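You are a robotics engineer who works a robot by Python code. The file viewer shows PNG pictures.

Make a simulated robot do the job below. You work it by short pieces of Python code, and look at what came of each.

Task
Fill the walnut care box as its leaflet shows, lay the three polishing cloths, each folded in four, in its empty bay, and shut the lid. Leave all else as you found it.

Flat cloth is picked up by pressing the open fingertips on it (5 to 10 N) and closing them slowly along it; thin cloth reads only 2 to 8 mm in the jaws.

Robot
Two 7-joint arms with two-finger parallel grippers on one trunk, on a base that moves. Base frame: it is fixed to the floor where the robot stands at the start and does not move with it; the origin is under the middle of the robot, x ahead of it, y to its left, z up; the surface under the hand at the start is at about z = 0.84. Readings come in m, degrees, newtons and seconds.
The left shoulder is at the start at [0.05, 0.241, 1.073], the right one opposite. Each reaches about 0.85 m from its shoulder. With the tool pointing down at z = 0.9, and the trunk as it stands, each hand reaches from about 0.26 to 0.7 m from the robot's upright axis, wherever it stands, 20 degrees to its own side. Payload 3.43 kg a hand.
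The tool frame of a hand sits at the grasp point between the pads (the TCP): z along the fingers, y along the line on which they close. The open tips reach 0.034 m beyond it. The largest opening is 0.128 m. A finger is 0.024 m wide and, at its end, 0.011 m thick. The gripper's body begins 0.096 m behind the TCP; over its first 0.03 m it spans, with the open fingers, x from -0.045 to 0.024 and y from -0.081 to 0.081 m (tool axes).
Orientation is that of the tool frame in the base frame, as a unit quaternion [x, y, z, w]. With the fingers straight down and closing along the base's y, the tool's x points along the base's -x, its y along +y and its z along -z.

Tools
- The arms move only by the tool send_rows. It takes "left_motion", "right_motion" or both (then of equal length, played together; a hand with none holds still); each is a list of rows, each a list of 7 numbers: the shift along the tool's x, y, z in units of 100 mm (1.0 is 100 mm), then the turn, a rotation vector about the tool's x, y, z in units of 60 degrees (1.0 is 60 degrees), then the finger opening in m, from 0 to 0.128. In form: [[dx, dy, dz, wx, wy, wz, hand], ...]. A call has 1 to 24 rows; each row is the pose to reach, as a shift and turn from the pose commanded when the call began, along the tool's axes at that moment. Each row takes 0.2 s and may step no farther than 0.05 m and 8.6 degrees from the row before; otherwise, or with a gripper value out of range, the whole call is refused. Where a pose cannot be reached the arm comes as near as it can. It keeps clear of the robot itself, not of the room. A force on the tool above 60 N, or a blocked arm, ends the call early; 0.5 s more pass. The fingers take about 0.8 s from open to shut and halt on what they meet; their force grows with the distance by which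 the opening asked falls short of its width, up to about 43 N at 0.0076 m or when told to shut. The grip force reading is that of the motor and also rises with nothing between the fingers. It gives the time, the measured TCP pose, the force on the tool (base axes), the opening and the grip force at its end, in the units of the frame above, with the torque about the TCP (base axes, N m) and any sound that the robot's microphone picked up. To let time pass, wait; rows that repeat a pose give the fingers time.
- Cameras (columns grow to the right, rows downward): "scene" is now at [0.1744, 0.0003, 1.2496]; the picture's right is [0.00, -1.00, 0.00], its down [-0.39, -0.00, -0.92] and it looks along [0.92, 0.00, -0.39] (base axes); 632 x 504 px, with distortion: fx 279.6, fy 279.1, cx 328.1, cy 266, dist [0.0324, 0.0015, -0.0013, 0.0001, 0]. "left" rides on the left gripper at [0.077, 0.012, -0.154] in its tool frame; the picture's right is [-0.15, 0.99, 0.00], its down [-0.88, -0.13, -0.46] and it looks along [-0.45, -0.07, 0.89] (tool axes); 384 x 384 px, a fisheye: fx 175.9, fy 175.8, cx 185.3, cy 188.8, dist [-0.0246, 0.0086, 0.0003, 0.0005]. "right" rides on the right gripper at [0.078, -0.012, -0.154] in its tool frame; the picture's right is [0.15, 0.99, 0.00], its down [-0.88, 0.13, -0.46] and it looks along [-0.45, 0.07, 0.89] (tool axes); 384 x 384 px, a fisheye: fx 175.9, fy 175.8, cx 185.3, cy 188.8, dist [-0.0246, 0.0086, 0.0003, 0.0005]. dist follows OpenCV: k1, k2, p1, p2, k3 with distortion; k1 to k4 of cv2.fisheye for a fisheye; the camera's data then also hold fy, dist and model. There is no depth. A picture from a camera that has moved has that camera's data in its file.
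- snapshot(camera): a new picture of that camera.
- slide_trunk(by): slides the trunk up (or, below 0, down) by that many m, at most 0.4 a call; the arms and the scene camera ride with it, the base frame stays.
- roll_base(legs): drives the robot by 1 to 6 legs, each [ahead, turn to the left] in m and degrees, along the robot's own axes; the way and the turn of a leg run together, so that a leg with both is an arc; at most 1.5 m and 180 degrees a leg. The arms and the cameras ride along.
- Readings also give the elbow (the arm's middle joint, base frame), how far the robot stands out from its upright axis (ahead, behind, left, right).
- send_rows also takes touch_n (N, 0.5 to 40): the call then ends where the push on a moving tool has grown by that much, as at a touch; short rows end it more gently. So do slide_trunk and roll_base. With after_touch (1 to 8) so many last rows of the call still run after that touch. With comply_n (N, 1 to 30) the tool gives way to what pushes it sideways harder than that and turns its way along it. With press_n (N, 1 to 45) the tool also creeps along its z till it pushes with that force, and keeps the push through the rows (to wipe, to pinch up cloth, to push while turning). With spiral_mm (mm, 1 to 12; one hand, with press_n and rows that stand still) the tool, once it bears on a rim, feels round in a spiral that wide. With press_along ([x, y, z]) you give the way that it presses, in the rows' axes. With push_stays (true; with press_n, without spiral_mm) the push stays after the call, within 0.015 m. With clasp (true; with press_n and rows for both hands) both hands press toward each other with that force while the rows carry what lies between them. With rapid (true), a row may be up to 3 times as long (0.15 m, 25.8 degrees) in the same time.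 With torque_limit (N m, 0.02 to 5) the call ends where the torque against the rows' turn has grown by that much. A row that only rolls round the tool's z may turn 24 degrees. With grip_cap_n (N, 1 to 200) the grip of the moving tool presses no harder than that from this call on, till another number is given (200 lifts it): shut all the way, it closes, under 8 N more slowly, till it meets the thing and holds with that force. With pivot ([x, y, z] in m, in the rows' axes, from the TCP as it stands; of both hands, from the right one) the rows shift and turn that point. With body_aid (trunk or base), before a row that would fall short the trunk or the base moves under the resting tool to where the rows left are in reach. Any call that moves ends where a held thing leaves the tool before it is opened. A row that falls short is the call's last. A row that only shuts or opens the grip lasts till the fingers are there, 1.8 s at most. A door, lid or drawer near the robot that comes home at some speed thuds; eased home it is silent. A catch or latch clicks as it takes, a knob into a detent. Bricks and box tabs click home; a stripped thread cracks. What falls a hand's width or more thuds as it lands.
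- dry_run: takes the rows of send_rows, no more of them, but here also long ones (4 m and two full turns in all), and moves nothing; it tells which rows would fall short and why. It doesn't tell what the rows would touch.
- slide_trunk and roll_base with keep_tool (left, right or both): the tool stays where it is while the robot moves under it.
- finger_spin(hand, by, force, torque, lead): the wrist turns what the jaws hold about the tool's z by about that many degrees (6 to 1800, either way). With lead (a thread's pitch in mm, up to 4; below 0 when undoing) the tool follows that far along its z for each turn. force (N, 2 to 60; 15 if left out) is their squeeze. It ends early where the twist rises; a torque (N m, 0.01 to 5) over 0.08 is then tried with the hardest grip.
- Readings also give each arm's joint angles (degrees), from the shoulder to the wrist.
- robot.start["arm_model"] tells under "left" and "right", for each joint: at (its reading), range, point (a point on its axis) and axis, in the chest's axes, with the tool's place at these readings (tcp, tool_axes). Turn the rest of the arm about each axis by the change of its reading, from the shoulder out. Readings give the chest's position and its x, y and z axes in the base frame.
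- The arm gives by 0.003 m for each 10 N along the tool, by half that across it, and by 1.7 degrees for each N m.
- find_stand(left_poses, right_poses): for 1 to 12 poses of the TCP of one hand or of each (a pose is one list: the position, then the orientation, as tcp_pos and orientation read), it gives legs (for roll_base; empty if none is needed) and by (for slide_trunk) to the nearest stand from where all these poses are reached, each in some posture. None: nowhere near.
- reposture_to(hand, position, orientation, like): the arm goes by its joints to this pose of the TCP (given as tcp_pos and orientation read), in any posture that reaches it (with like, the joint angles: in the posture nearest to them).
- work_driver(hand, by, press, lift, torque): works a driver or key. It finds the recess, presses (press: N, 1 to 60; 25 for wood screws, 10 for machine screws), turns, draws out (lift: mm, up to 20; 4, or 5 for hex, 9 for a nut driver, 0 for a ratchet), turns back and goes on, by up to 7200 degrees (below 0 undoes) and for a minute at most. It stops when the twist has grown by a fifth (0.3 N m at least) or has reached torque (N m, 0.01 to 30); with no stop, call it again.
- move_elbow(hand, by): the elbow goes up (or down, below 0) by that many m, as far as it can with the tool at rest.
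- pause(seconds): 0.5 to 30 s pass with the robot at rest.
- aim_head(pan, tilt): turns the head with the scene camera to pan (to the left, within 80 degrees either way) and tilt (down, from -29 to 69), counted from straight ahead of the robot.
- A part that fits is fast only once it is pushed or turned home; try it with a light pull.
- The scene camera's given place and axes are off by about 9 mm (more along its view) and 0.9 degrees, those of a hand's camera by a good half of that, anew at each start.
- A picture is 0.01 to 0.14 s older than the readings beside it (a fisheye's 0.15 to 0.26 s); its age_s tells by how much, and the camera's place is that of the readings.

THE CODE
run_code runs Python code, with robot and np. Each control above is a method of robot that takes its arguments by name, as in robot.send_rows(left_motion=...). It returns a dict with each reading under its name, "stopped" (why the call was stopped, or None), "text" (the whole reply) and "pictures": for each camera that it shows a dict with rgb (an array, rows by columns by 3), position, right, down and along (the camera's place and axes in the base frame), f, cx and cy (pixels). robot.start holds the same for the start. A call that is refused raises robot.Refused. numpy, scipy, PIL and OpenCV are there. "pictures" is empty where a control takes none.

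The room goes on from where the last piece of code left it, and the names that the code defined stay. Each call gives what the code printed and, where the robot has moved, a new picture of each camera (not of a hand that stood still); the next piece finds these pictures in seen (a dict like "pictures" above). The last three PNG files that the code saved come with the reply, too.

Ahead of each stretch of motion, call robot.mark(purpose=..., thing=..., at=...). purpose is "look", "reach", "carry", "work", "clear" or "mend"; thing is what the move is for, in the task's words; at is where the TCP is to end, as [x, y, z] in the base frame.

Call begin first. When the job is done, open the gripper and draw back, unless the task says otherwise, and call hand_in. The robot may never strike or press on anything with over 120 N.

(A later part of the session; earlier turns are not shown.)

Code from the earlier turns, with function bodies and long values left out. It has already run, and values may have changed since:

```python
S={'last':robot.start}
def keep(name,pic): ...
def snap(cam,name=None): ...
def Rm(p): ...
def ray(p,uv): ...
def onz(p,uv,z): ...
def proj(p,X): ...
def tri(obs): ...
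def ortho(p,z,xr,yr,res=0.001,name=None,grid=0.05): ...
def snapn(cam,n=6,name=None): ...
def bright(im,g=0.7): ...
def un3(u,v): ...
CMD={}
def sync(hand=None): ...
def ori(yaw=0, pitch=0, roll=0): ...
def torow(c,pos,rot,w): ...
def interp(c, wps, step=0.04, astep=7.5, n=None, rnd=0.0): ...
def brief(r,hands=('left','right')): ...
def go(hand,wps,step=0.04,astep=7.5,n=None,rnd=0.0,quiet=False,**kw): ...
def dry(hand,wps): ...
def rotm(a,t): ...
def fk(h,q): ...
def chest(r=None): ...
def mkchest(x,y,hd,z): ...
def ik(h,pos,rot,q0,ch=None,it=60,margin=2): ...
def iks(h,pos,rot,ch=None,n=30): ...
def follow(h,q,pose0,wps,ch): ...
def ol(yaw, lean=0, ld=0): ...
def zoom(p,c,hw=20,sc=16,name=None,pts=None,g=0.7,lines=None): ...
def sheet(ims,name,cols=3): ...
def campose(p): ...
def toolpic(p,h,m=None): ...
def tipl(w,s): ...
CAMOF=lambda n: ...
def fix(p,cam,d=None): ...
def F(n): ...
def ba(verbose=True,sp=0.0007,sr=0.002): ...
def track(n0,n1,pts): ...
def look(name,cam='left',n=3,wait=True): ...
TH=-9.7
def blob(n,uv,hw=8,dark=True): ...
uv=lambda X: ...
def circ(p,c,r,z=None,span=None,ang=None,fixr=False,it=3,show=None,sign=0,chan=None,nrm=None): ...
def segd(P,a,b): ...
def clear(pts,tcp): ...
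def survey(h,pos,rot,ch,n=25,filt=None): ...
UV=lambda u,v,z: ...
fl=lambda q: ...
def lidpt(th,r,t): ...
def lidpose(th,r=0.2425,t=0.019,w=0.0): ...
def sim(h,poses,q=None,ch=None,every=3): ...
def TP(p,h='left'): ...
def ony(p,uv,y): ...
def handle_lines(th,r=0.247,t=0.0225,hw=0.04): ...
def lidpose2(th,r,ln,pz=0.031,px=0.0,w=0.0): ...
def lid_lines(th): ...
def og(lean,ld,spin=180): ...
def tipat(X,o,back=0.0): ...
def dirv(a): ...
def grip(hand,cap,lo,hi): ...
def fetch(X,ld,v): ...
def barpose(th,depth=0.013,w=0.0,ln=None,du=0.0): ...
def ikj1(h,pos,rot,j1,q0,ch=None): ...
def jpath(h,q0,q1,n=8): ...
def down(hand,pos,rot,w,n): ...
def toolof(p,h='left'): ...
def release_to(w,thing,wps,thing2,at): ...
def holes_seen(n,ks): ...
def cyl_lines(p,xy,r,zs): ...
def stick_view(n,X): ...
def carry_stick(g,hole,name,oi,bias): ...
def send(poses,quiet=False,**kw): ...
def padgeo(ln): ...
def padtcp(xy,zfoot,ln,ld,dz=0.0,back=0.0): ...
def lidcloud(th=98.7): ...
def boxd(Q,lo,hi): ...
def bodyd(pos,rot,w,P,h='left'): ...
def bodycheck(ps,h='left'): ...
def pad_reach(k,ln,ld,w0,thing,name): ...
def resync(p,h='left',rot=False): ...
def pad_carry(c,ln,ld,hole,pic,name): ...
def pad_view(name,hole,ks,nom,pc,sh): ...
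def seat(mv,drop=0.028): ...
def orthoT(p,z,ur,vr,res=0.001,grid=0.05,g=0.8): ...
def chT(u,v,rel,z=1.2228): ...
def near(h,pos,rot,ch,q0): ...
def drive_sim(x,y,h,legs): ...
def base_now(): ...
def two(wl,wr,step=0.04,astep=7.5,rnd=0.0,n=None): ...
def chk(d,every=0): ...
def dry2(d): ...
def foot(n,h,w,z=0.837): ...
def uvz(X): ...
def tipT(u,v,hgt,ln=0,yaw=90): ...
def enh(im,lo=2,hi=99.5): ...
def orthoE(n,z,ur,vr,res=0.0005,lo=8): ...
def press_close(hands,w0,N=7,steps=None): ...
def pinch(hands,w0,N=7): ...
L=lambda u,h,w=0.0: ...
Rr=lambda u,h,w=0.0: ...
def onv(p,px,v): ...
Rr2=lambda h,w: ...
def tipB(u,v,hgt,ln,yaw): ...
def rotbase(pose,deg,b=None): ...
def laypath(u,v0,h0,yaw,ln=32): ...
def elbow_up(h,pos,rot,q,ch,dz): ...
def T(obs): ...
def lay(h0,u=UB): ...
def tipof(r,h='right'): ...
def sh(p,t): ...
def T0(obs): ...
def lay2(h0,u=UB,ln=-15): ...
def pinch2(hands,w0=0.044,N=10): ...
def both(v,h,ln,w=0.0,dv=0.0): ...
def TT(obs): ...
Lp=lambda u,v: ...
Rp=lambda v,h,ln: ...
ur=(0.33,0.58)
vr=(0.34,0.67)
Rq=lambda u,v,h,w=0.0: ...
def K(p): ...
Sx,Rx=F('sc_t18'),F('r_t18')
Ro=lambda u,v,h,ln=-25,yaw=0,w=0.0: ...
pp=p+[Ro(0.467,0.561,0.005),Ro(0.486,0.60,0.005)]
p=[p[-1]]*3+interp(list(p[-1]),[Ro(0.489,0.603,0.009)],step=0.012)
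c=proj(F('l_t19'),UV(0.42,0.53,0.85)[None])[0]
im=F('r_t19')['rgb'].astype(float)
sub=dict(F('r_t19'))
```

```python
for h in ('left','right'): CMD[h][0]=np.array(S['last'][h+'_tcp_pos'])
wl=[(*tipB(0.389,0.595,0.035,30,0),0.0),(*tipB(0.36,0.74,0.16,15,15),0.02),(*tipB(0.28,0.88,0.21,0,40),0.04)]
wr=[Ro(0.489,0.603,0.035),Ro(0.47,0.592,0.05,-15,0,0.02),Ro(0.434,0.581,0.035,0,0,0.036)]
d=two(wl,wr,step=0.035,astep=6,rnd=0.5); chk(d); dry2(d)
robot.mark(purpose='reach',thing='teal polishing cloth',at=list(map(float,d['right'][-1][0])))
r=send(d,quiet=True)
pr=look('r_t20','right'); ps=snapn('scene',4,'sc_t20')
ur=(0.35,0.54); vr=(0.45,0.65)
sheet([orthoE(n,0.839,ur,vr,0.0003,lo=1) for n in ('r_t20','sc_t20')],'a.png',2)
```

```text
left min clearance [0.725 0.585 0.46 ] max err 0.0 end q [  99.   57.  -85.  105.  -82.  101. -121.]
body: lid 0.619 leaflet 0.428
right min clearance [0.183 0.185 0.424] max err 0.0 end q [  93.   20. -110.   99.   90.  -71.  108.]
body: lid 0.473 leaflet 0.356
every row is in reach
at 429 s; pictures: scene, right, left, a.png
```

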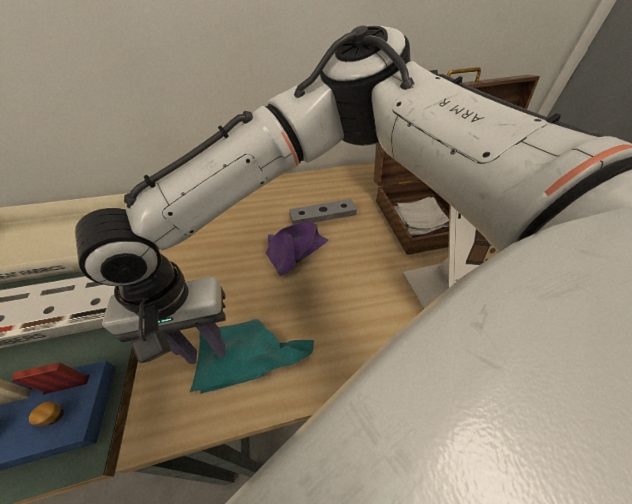

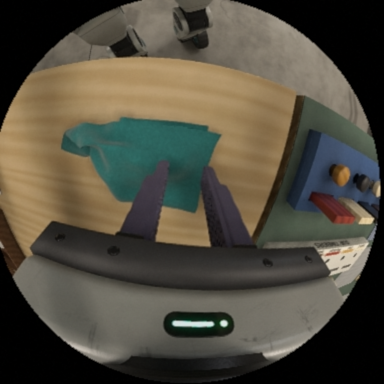

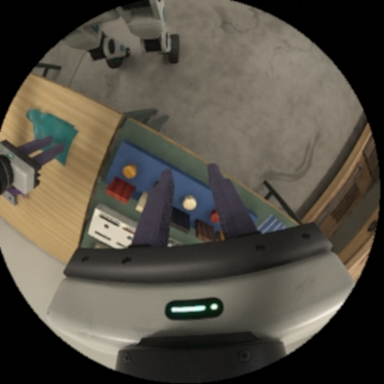

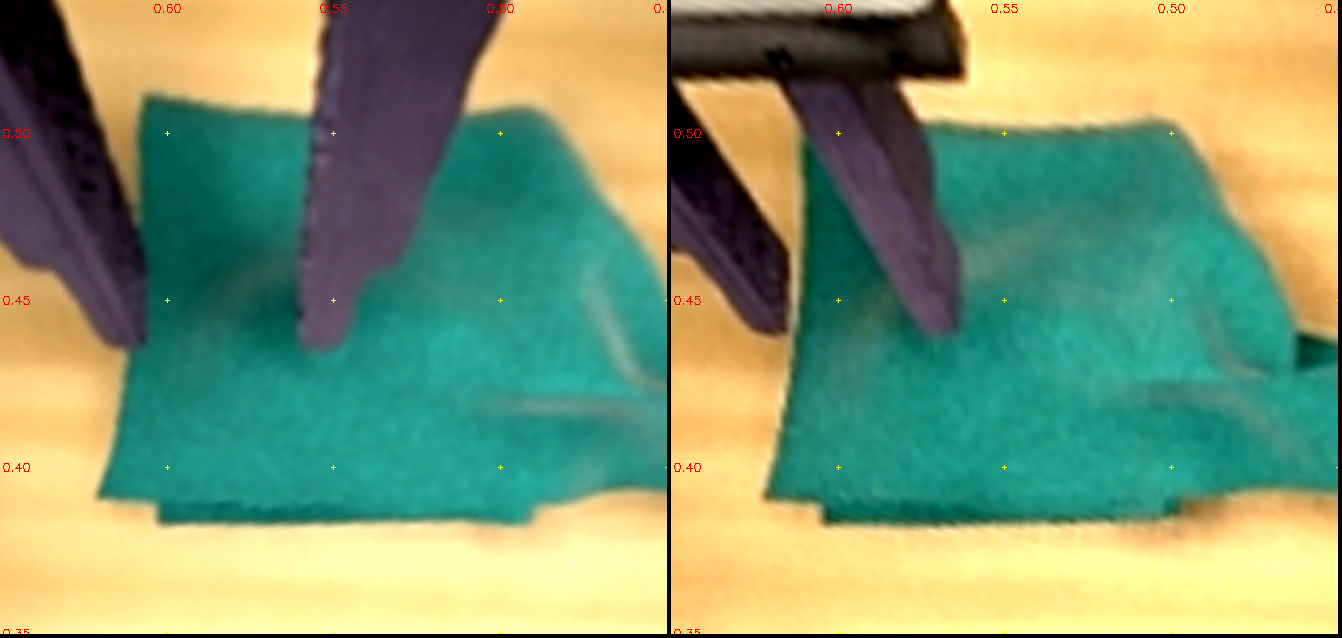

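```python
robot.mark(purpose='reach',thing='teal polishing cloth',at=list(map(float,Ro(0.437,0.5785,0.0,0)[0])))
r=go('right',[Ro(0.437,0.5785,0.02,0,0,0.037),Ro(0.437,0.5785,0.006,0,0,0.037)],n=3,quiet=True)
r=pinch2(['right'],0.037,10)
pr=snapn('right',3,'r_t21'); ps=snapn('scene',4,'sc_t21')
sheet([orthoE(n,0.839,ur,vr,0.0003,lo=1) for n in ('r_t21','sc_t21')],'a.png',2)
```

```text
pinched [('right', 0.8772, 10.2, 0.0049, 10.4)] 438.3
at 439 s; pictures: scene, right, a.png
```

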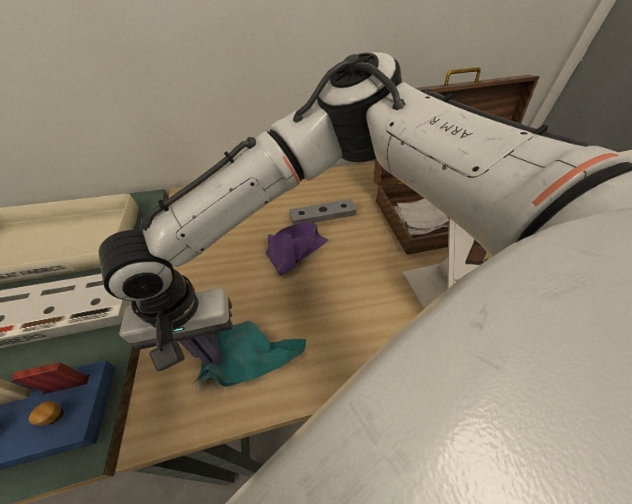

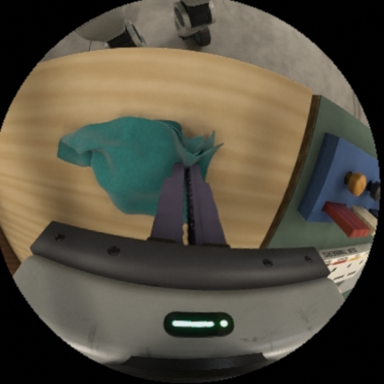

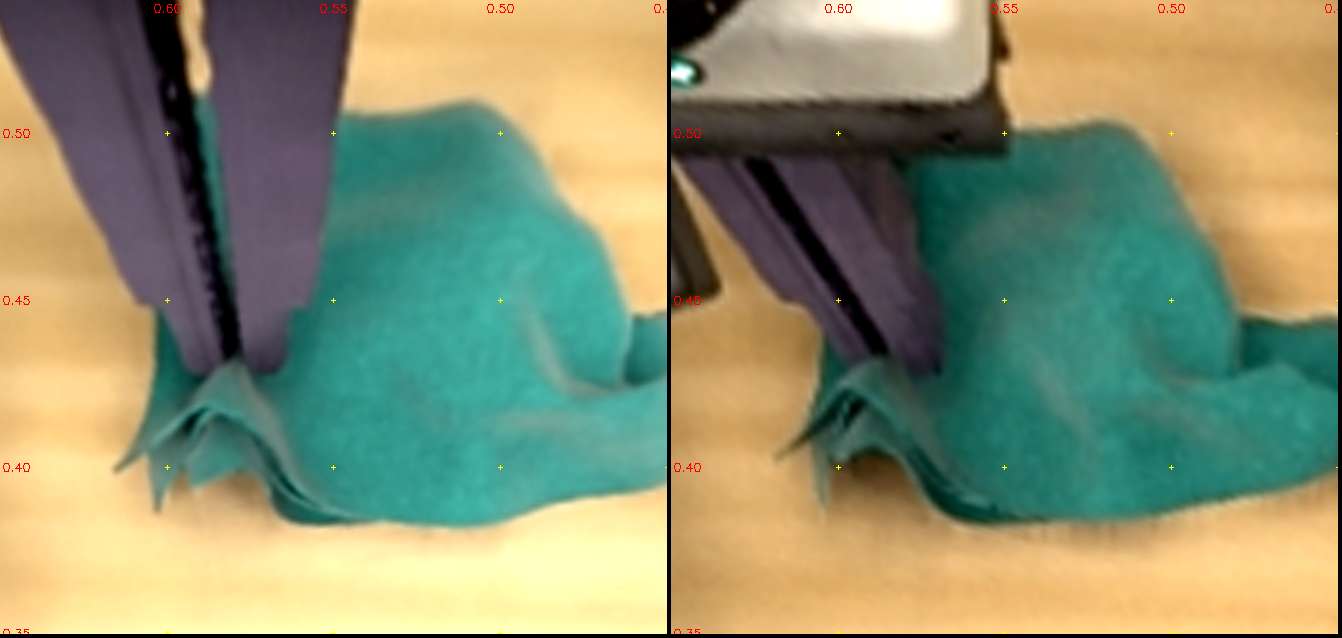

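```python
p=[Ro(0.437,0.5785,0.003,0,0,0.02),Ro(0.437,0.5785,0.006,0,0,0.036),Ro(0.437,0.5785,0.03,0,0,0.036)]
p+=interp(list(p[-1]),[Ro(0.44,0.53,0.065,0,0,0.036),Ro(0.445,0.44,0.06,0,0,0.036)],step=0.03,rnd=0.5)
robot.mark(purpose='mend',thing='teal polishing cloth',at=list(map(float,p[-1][0])))
r=send({'right':p},quiet=True)
pr=look('r_t22','right'); ps=snapn('scene',4,'sc_t22')
ur=(0.34,0.54); vr=(0.36,0.65)
sheet([orthoE(n,0.839,ur,vr,0.00028,lo=1) for n in ('r_t22','sc_t22')],'a.png',1)
```

```text
at 441 s; pictures: scene, right, a.png
```

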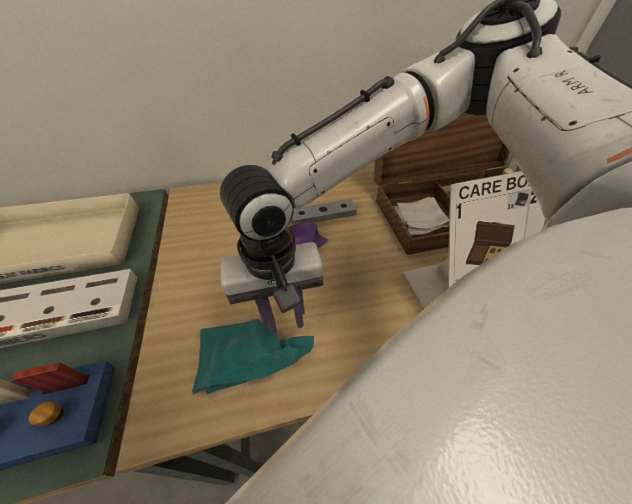

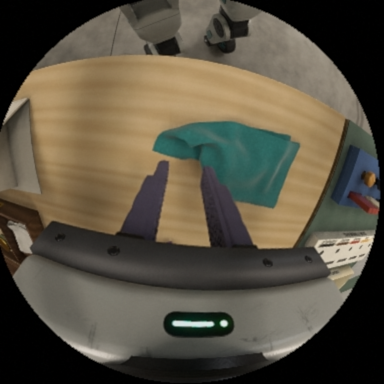

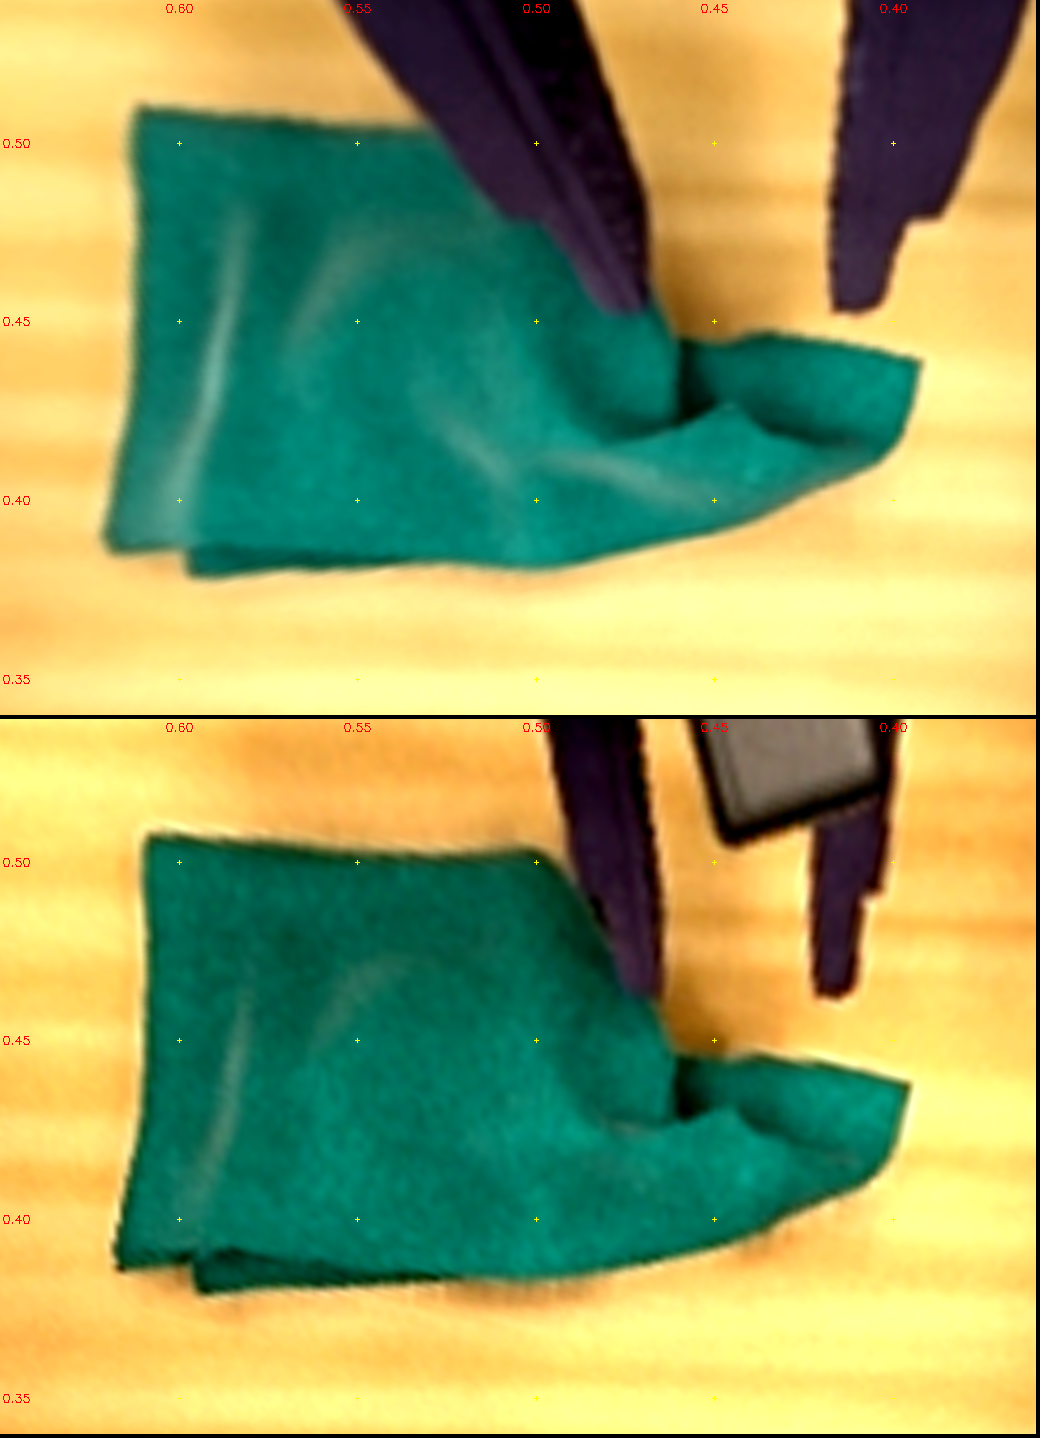

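```python
p=interp(CMD['right'],[Ro(0.42,0.405,0.05,0,70,0.038),Ro(0.4135,0.401,0.03,0,90,0.038),Ro(0.4135,0.401,0.005,0,90,0.038)],step=0.02,astep=8,rnd=0.4)
q=sim('right',p,every=0)
for ln in (0,15,30):
    up=interp(list(p[-1]),[Ro(0.42,0.47,0.15,0,90),(*tipB(0.45,0.52,0.37,-ln,90),0.0)])
    sim('right',up,q,every=0); 
dry2({'right':p+up})
```

```text
min clearance [0.137 0.118 0.245] max err 0.0 end q [  95.   51. -122.  130.   73.  -67.   22.]
min clearance [0.154 0.142 0.261] max err 0.0 end q [ 127.   29.  -93.   92.  123. -103.    6.]
min clearance [0.153 0.142 0.261] max err 0.0 end q [126.  42. -89. 104. 121. -92.   7.]
min clearance [0.153 0.141 0.261] max err 0.0 end q [124.  55. -87. 115. 119. -78.   6.]
every row is in reach
at 441 s; pictures: scene
```

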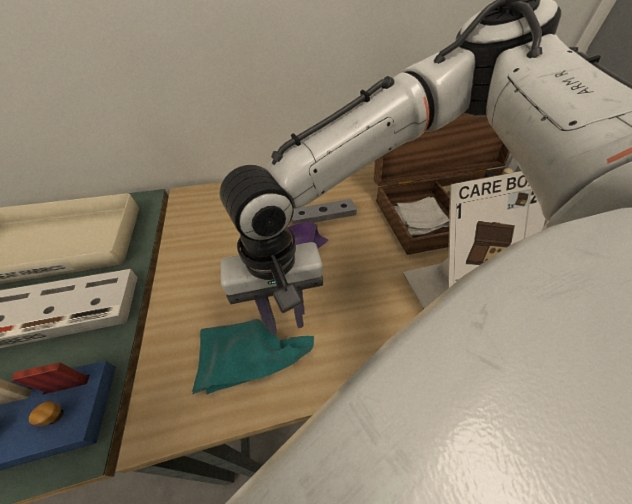

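```python
robot.mark(purpose='mend',thing='teal polishing cloth',at=list(map(float,p[-1][0])))
r=send({'right':p},quiet=True)
r=pinch2(['right'],0.038,7)
pr=snapn('right',3,'r_t23')
zoom(F('r_t23'),(187,165),(45,40),10,'a.png',g=0.7)
```

```text
pinched [('right', 0.8752, 7.4, 0.0015, 43.1)] 447.1
at 447 s; pictures: scene, right, a.png
```

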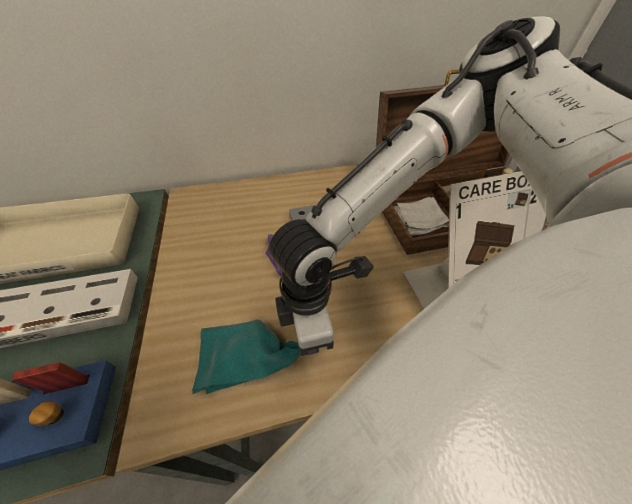

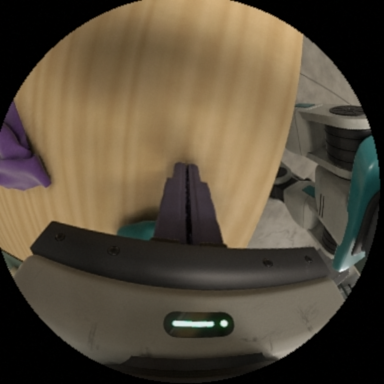

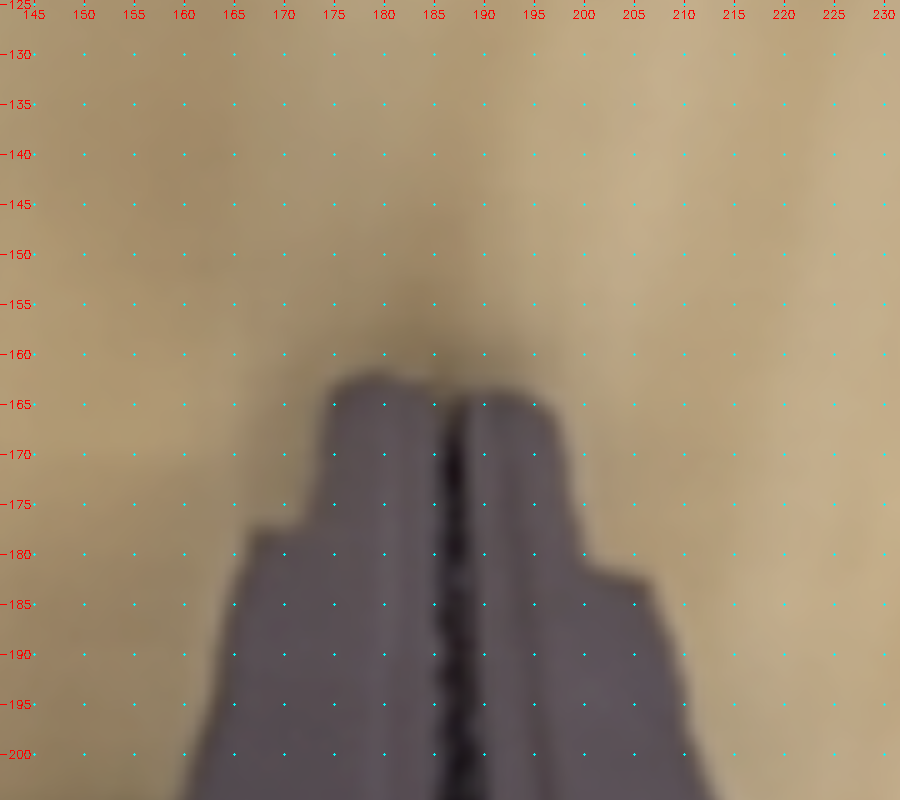

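```python
wr=[Ro(0.415,0.43,0.10,0,90),Ro(0.44,0.50,0.26,0,90),Ro(0.45,0.52,0.37,0,90)]
wl=[(*tipB(0.42,0.73,0.17,45,90),0.04)]
d=two(wl,wr,step=0.03,astep=6,rnd=0.8); chk(d); dry2(d)
robot.mark(purpose='mend',thing='teal polishing cloth',at=list(map(float,d['right'][-1][0])))
r=send(d)
r=robot.pause(seconds=0.8); S['last']=r
pl=snapn('left',3,'l_t24'); pr=snapn('right',3,'r_t24'); ps=snapn('scene',4,'sc_t24')
X=UV(0.45,0.52,1.0)
zoom(F('sc_t24'),proj(F('sc_t24'),X[None])[0],(60,110),4,'a.png',g=0.6)
zoom(F('l_t24'),proj(F('l_t24'),X[None])[0],(70,100),5,'b.png',g=0.6)
zoom(F('r_t24'),(187,150),(50,50),8,'c.png',g=0.6)
```

```text
left min clearance [0.725 0.774 0.598] max err 0.0 end q [ 83.  33. -82.  66. -52.  89. -87.]
body: lid 0.705 leaflet 0.565
right min clearance [0.15  0.134 0.253] max err 0.0 end q [ 128.   29.  -94.   92.  124. -103.    6.]
body: lid 0.430 leaflet 0.147
every row is in reach
t 450.6 stopped None
left [0.5406, 0.6714, 1.0342] [-0.596, 0.708, -0.243, -0.291] F [0.4, 2.4, -3.3] T [-0.68, -0.06, -0.08] w 0.0399 g 0.0 q [82.4, 32.7, -81.8, 66.6, -53.1, 88.7, -86.8] elb [0.273, 0.883, 1.199]
right [0.5314, 0.4359, 1.2427] [-0.644, 0.765, -0.001, -0.001] F [-1.0, 0.8, -0.9] T [-0.08, -0.08, -0.08] w 0.0015 g 43.6 q [127.4, 29.1, -93.8, 92.3, 123.6, -102.9, 6.1] elb [0.496, 0.148, 1.402]
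  > left joints allow a turn about the tool's z of: [90.0, -280.0]
  > right joints allow a turn about the tool's z of: [190.0, -180.0]
at 453 s; pictures: scene, right, left, a.png, b.png, c.png
```

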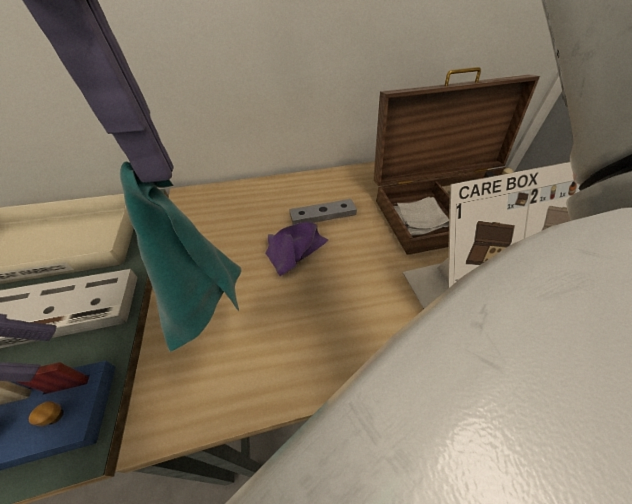

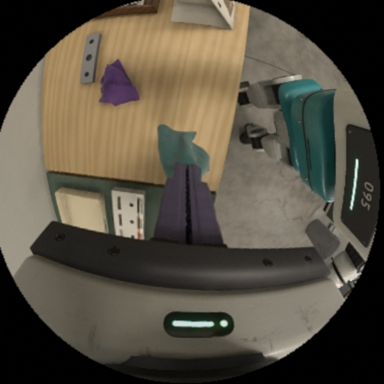

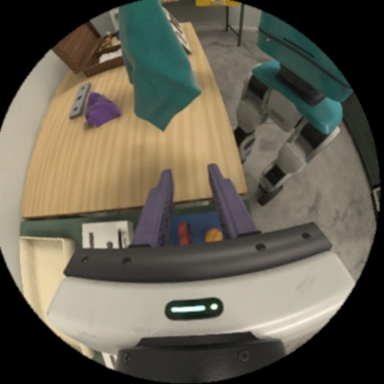

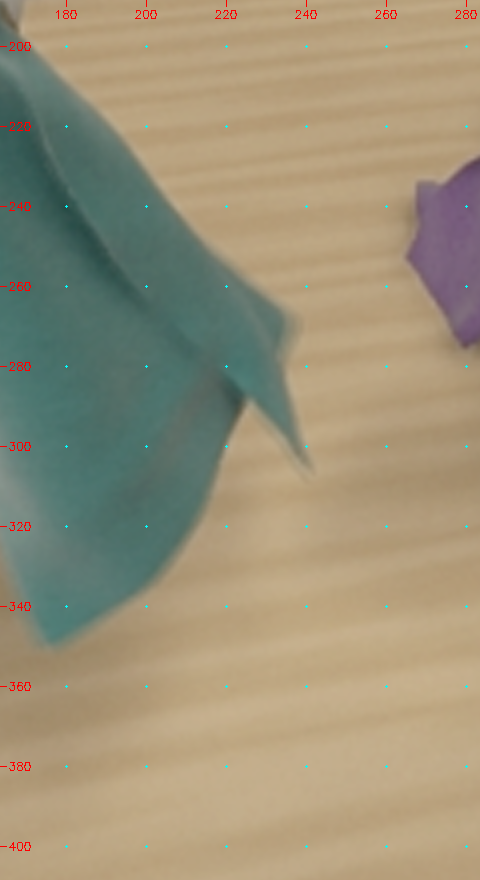

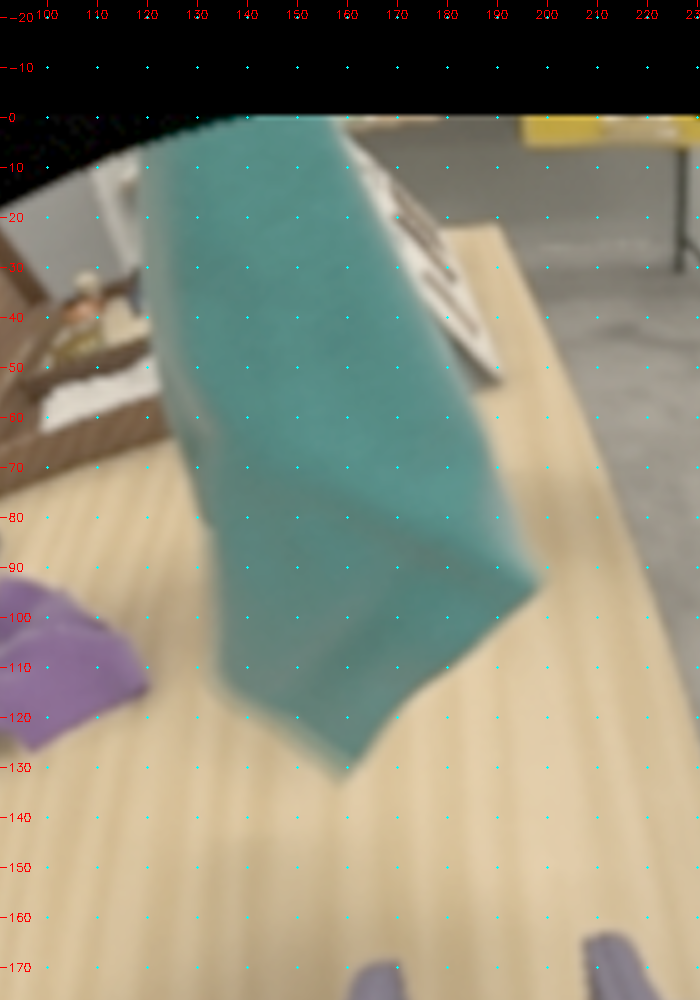

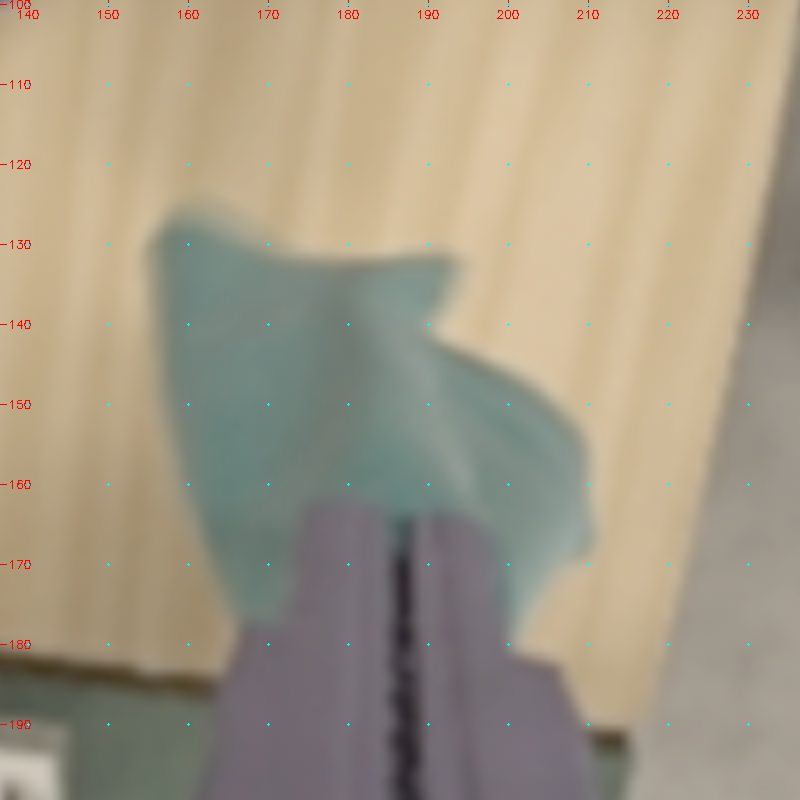

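```python
r=robot.pause(seconds=1.0); S['last']=r
pl=snapn('left',4,'l_t25'); pr=snapn('right',4,'r_t25'); ps=snapn('scene',5,'sc_t25')
def boost(n,lo=20,k=2.2):
    s=dict(F(n)); s['rgb']=np.clip((s['rgb'].astype(float)-lo)*k,0,255).astype(np.uint8); return s
zoom(boost('sc_t25',15,2.4),(185,255),(72,100),6,'a.png',g=1.0)
zoom(boost('l_t25',25,2.0),(160,70),(50,70),8,'b.png',g=1.0)
zoom(boost('r_t25',25,1.8),(185,155),(36,36),12,'c.png',g=1.0)
```

```text
at 455 s; pictures: scene, a.png, b.png, c.png
```

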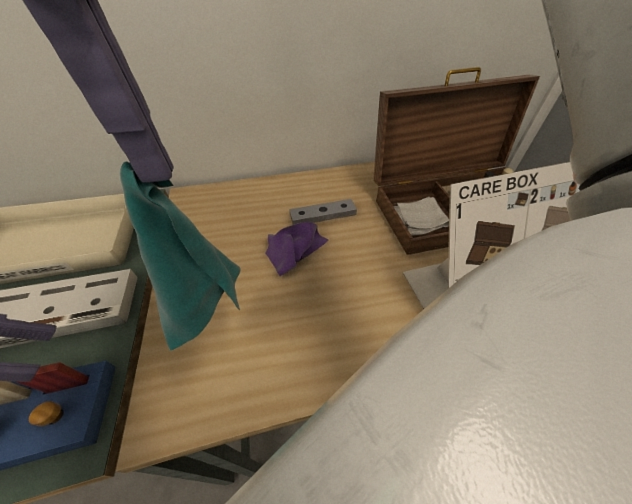

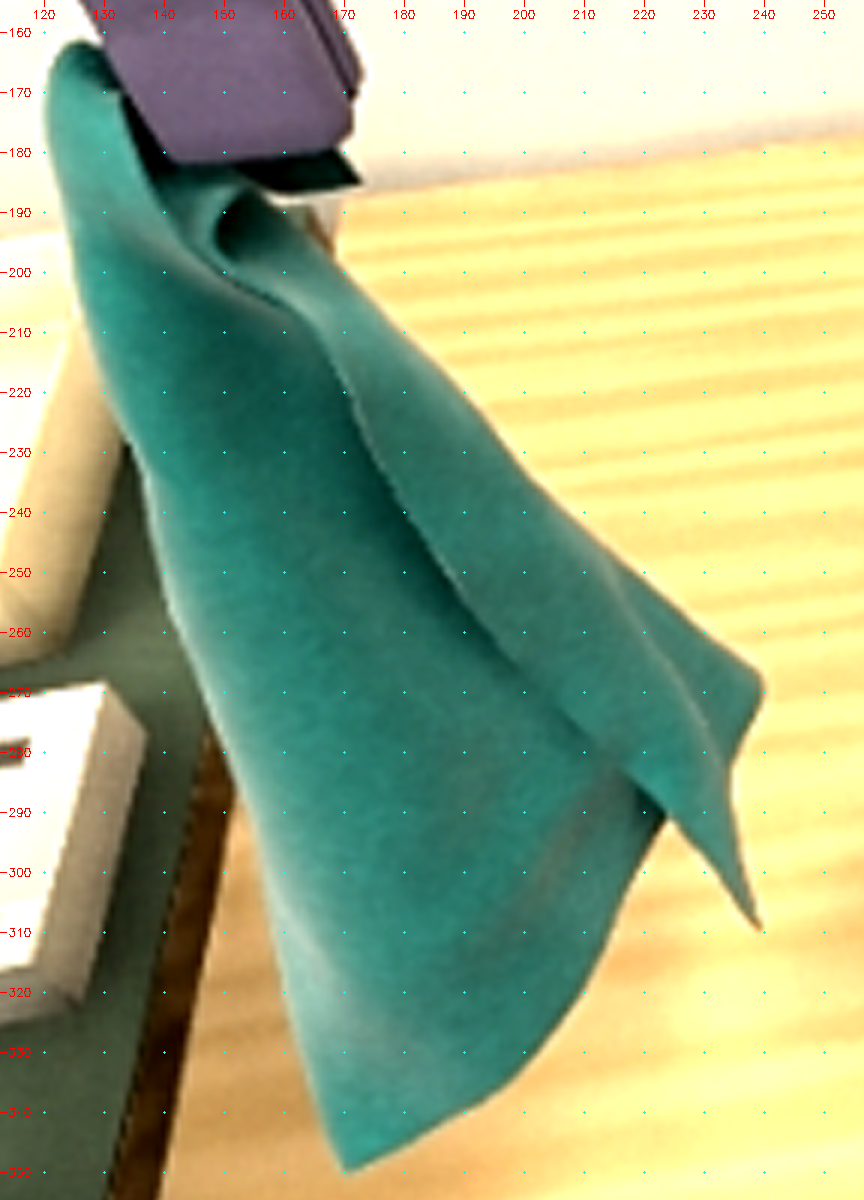

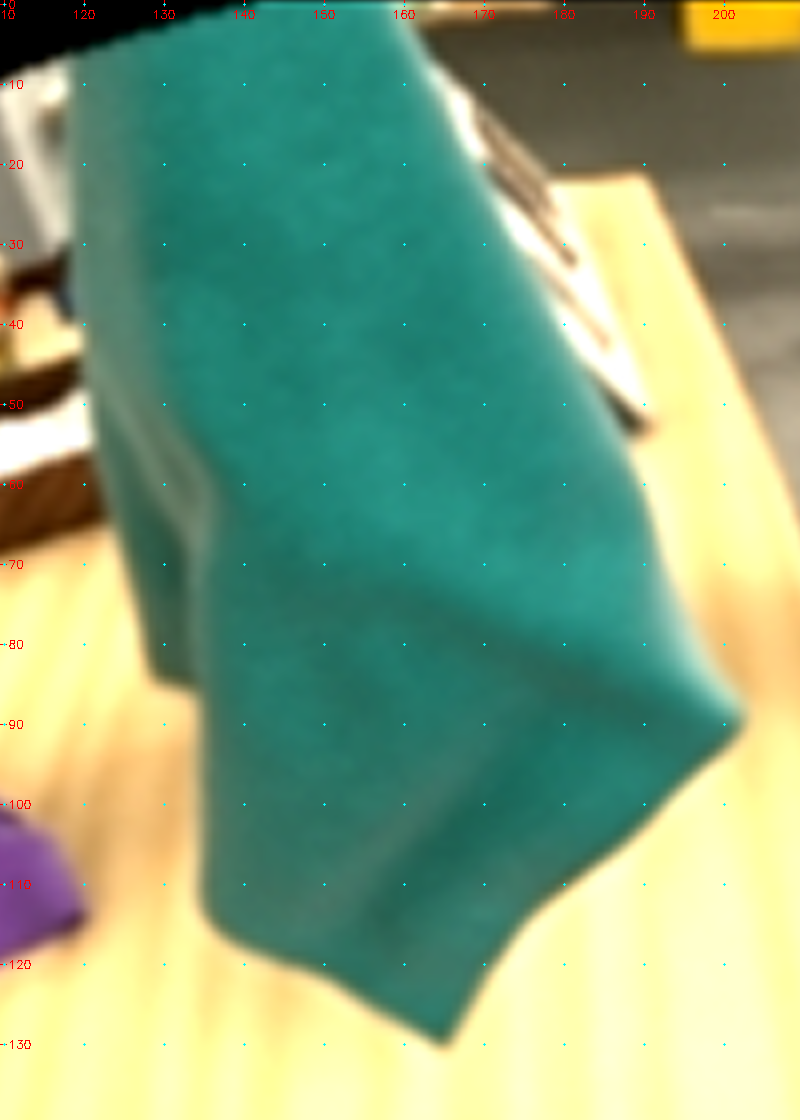

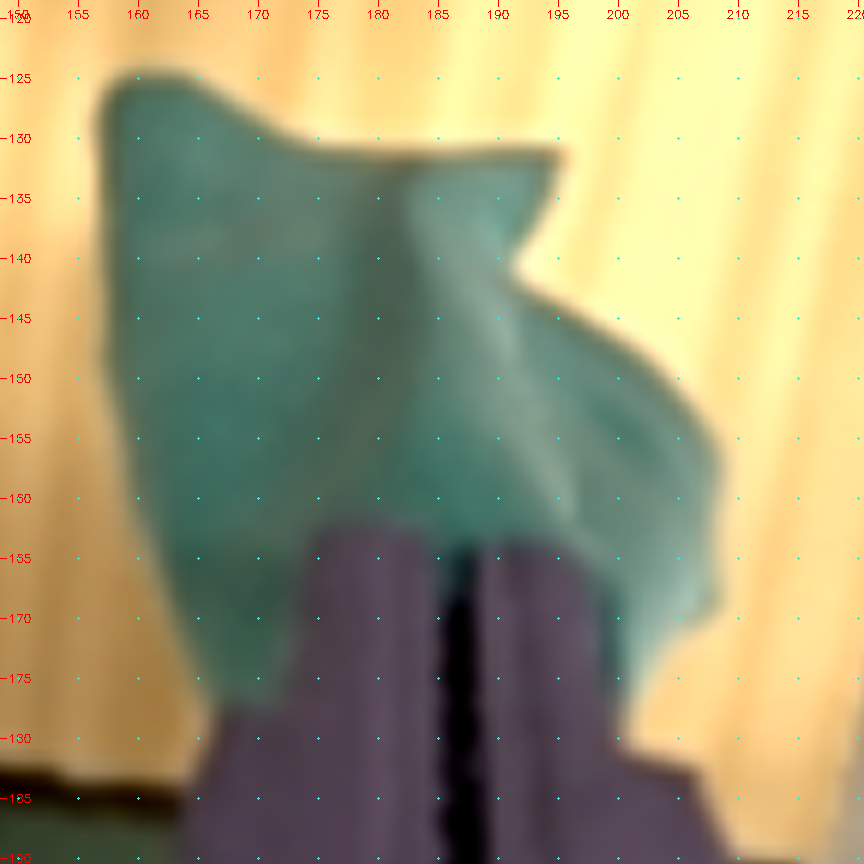

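```python
Sx,Lx,Rx=F('sc_t25'),F('l_t25'),F('r_t25')
print(uvz(tipof(S['last'])).round(3), uvz(np.array(Sx['position'])).round(3), uvz(np.array(Lx['position'])).round(3))
print('P1');TT([(Sx,(170,350)),(Lx,(202.5,89.5)),(Rx,(208.5,169))])
print('ear');TT([(Sx,(239.5,310)),(Rx,(195.5,131))])
print('P4');TT([(Sx,(240,268)),(Rx,(159,125)),(Lx,(129,84))])
print('P5');TT([(Sx,(198,335)),(Rx,(208.5,156)),(Lx,(185,107))])
for z in (0.86,0.88,0.9): print(z,uvz(onz(Lx,(165,130),z).ravel()).round(3),uvz(onz(Lx,(136,115),z+0.04).ravel()).round(3))
```

```text
[0.45  0.519 1.208] [0.193 0.427 1.351] [0.415 0.803 1.197]
P1
[0.384 0.583 1.006] [0.0024, 0.0005, 0.0026]
ear
[0.428 0.499 0.996] [0.0014, 0.0014]
P4
[0.517 0.497 0.985] [0.0009, 0.0044, 0.0036]
P5
[0.405 0.565 0.968] [0.0125, 0.0222, 0.0152]
0.86 [0.47  0.544 0.86 ] [0.531 0.513 0.9  ]
0.88 [0.467 0.559 0.88 ] [0.524 0.532 0.92 ]
0.9 [0.464 0.575 0.9  ] [0.516 0.552 0.94 ]
at 455 s; pictures: none, as the robot has not moved
```

```python
P1=UV(0.384,0.583,1.006)
og_=ol(TH+122,60,TH-58); zt=og_.apply([0,0,1]); xt=og_.apply([1,0,0]); print(uvz(zt).round(2),uvz(xt).round(2))
pre=(tipat(P1-0.025*zt+0.005*xt,og_),og_,0.045); fin=(tipat(P1+0.03*zt+0.005*xt,og_),og_,0.045)
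p=interp(CMD['left'],[pre],step=0.025,astep=6); q=sim('left',p+[fin],every=0); dry2({'left':p+[fin]})
robot.mark(purpose='reach',thing='teal polishing cloth',at=list(map(float,fin[0])))
r=send({'left':p})
pl=look('l_t26','left'); ps=snapn('scene',3,'sc_t26'); pr=snapn('right',3,'r_t26')
zoom(boost('l_t26',25,1.8),(187,150),(70,70),7,'a.png',g=1.0,pts=proj(F('l_t26'),P1[None]))
zoom(boost('sc_t26',15,2.0),(175,335),(50,45),8,'b.png',g=1.0,pts=proj(F('sc_t26'),P1[None]))
```

```text
[ 0.46 -0.73 -0.5 ] [ 0.26 -0.42  0.87]
min clearance [0.725 0.636 0.431] max err 0.0001 end q [ 74.  47. -91. 119. -76.  28. -35.]
every row is in reach
t 456.5 stopped None
left [0.4574, 0.5544, 1.038] [0.719, -0.486, 0.413, 0.276] F [3.5, 2.9, -2.4] T [-0.41, -0.08, -0.74] w 0.046 g 0.0 q [74.4, 56.3, -86.9, 121.9, -66.9, 34.0, -42.9] elb [0.157, 0.942, 1.182]
  > left joints allow a turn about the tool's z of: [130.0, -300.0]
at 457 s; pictures: scene, left, a.png, b.png
```

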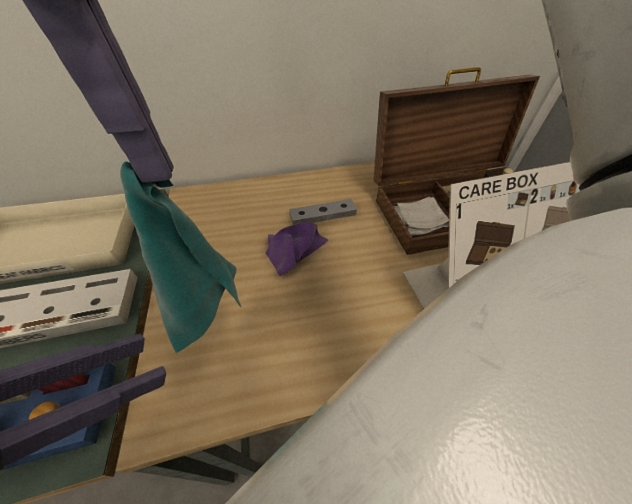

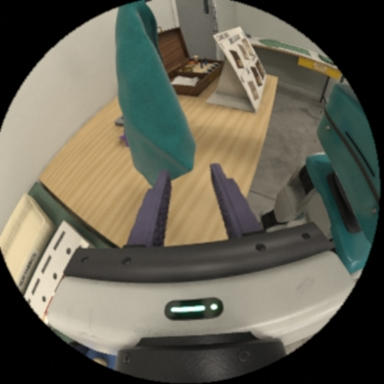

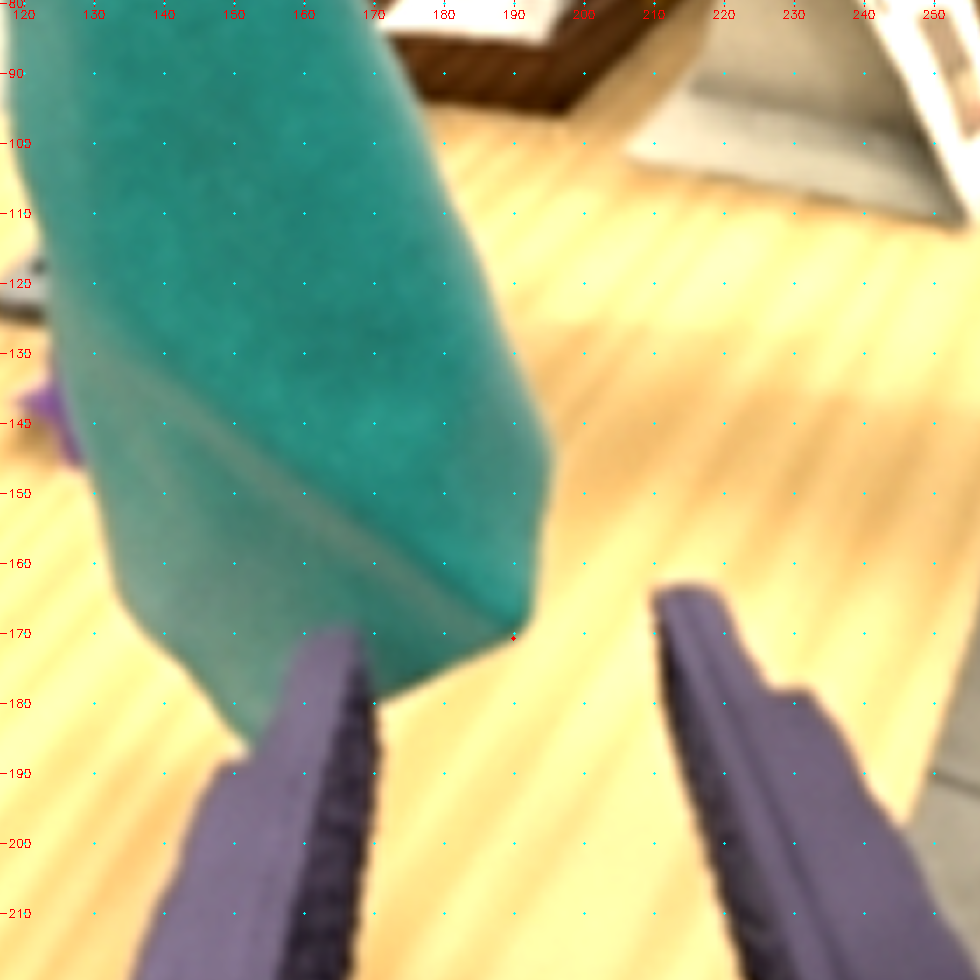

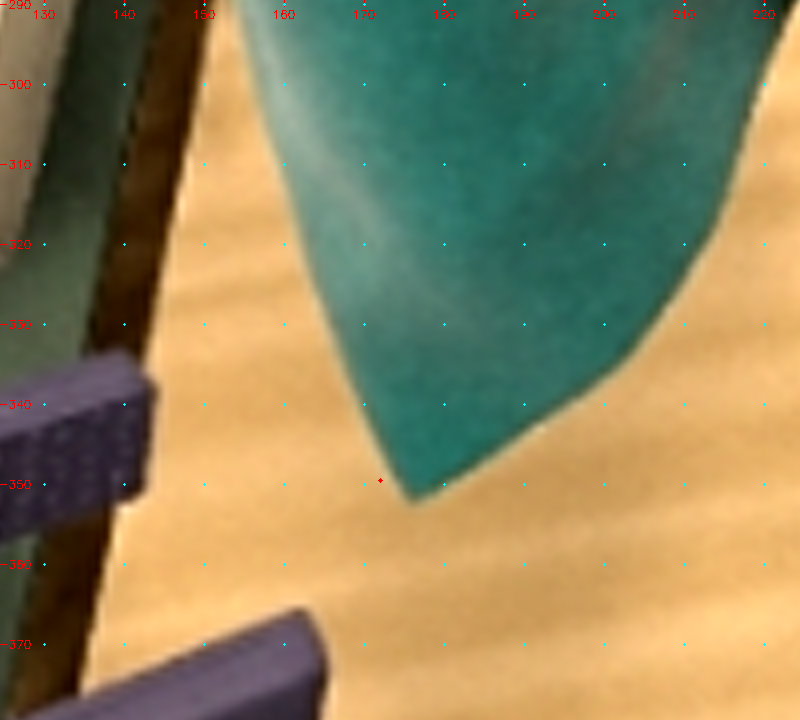

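```python
Sx,Lx,Rx=F('sc_t26'),F('l_t26'),F('r_t26')
tipR=uvz(tipof(S['last']))
def TD(obs):
    X,e=tri(obs); print(uvz(X).round(3),e,'dist from grip %.3f'%np.linalg.norm(uvz(X)-tipR)); return X
TD([(Sx,(176,352)),(Lx,(192,168.5))])
for s in [(190,344),(202,336),(213,319),(218,300)]: print(s,end=' '); TD([(Sx,s),(Lx,(195.5,145))])
print('lowest'); TD([(F('l_t25'),(165,130)),(Lx,(153,187))]); TD([(F('l_t25'),(136,115)),(Lx,(133.5,165))])
sheet([zoom(boost('l_t26',25,1.8),(160,95),(55,100),5,g=1.0),zoom(boost('r_t26',25,1.8),(185,155),(36,36),12,g=1.0)],'a.png',2)
zoom(boost('sc_t26',15,2.4),(185,255),(72,100),6,'b.png',g=1.0)
```

```text
[0.382 0.579 1.005] [0.0016, 0.0016] dist from grip 0.223
(190, 344) [0.383 0.556 1.023] [0.0053, 0.0053] dist from grip 0.200
(202, 336) [0.392 0.545 1.013] [0.0018, 0.0018] dist from grip 0.205
(213, 319) [0.407 0.533 1.006] [0.0081, 0.0081] dist from grip 0.207
(218, 300) [0.419 0.526 1.008] [0.0207, 0.0207] dist from grip 0.203
lowest
[0.461 0.593 0.929] [0.0034, 0.0034] dist from grip 0.289
[0.505 0.578 0.964] [0.0025, 0.0025] dist from grip 0.257
at 457 s; pictures: a.png, b.png
```

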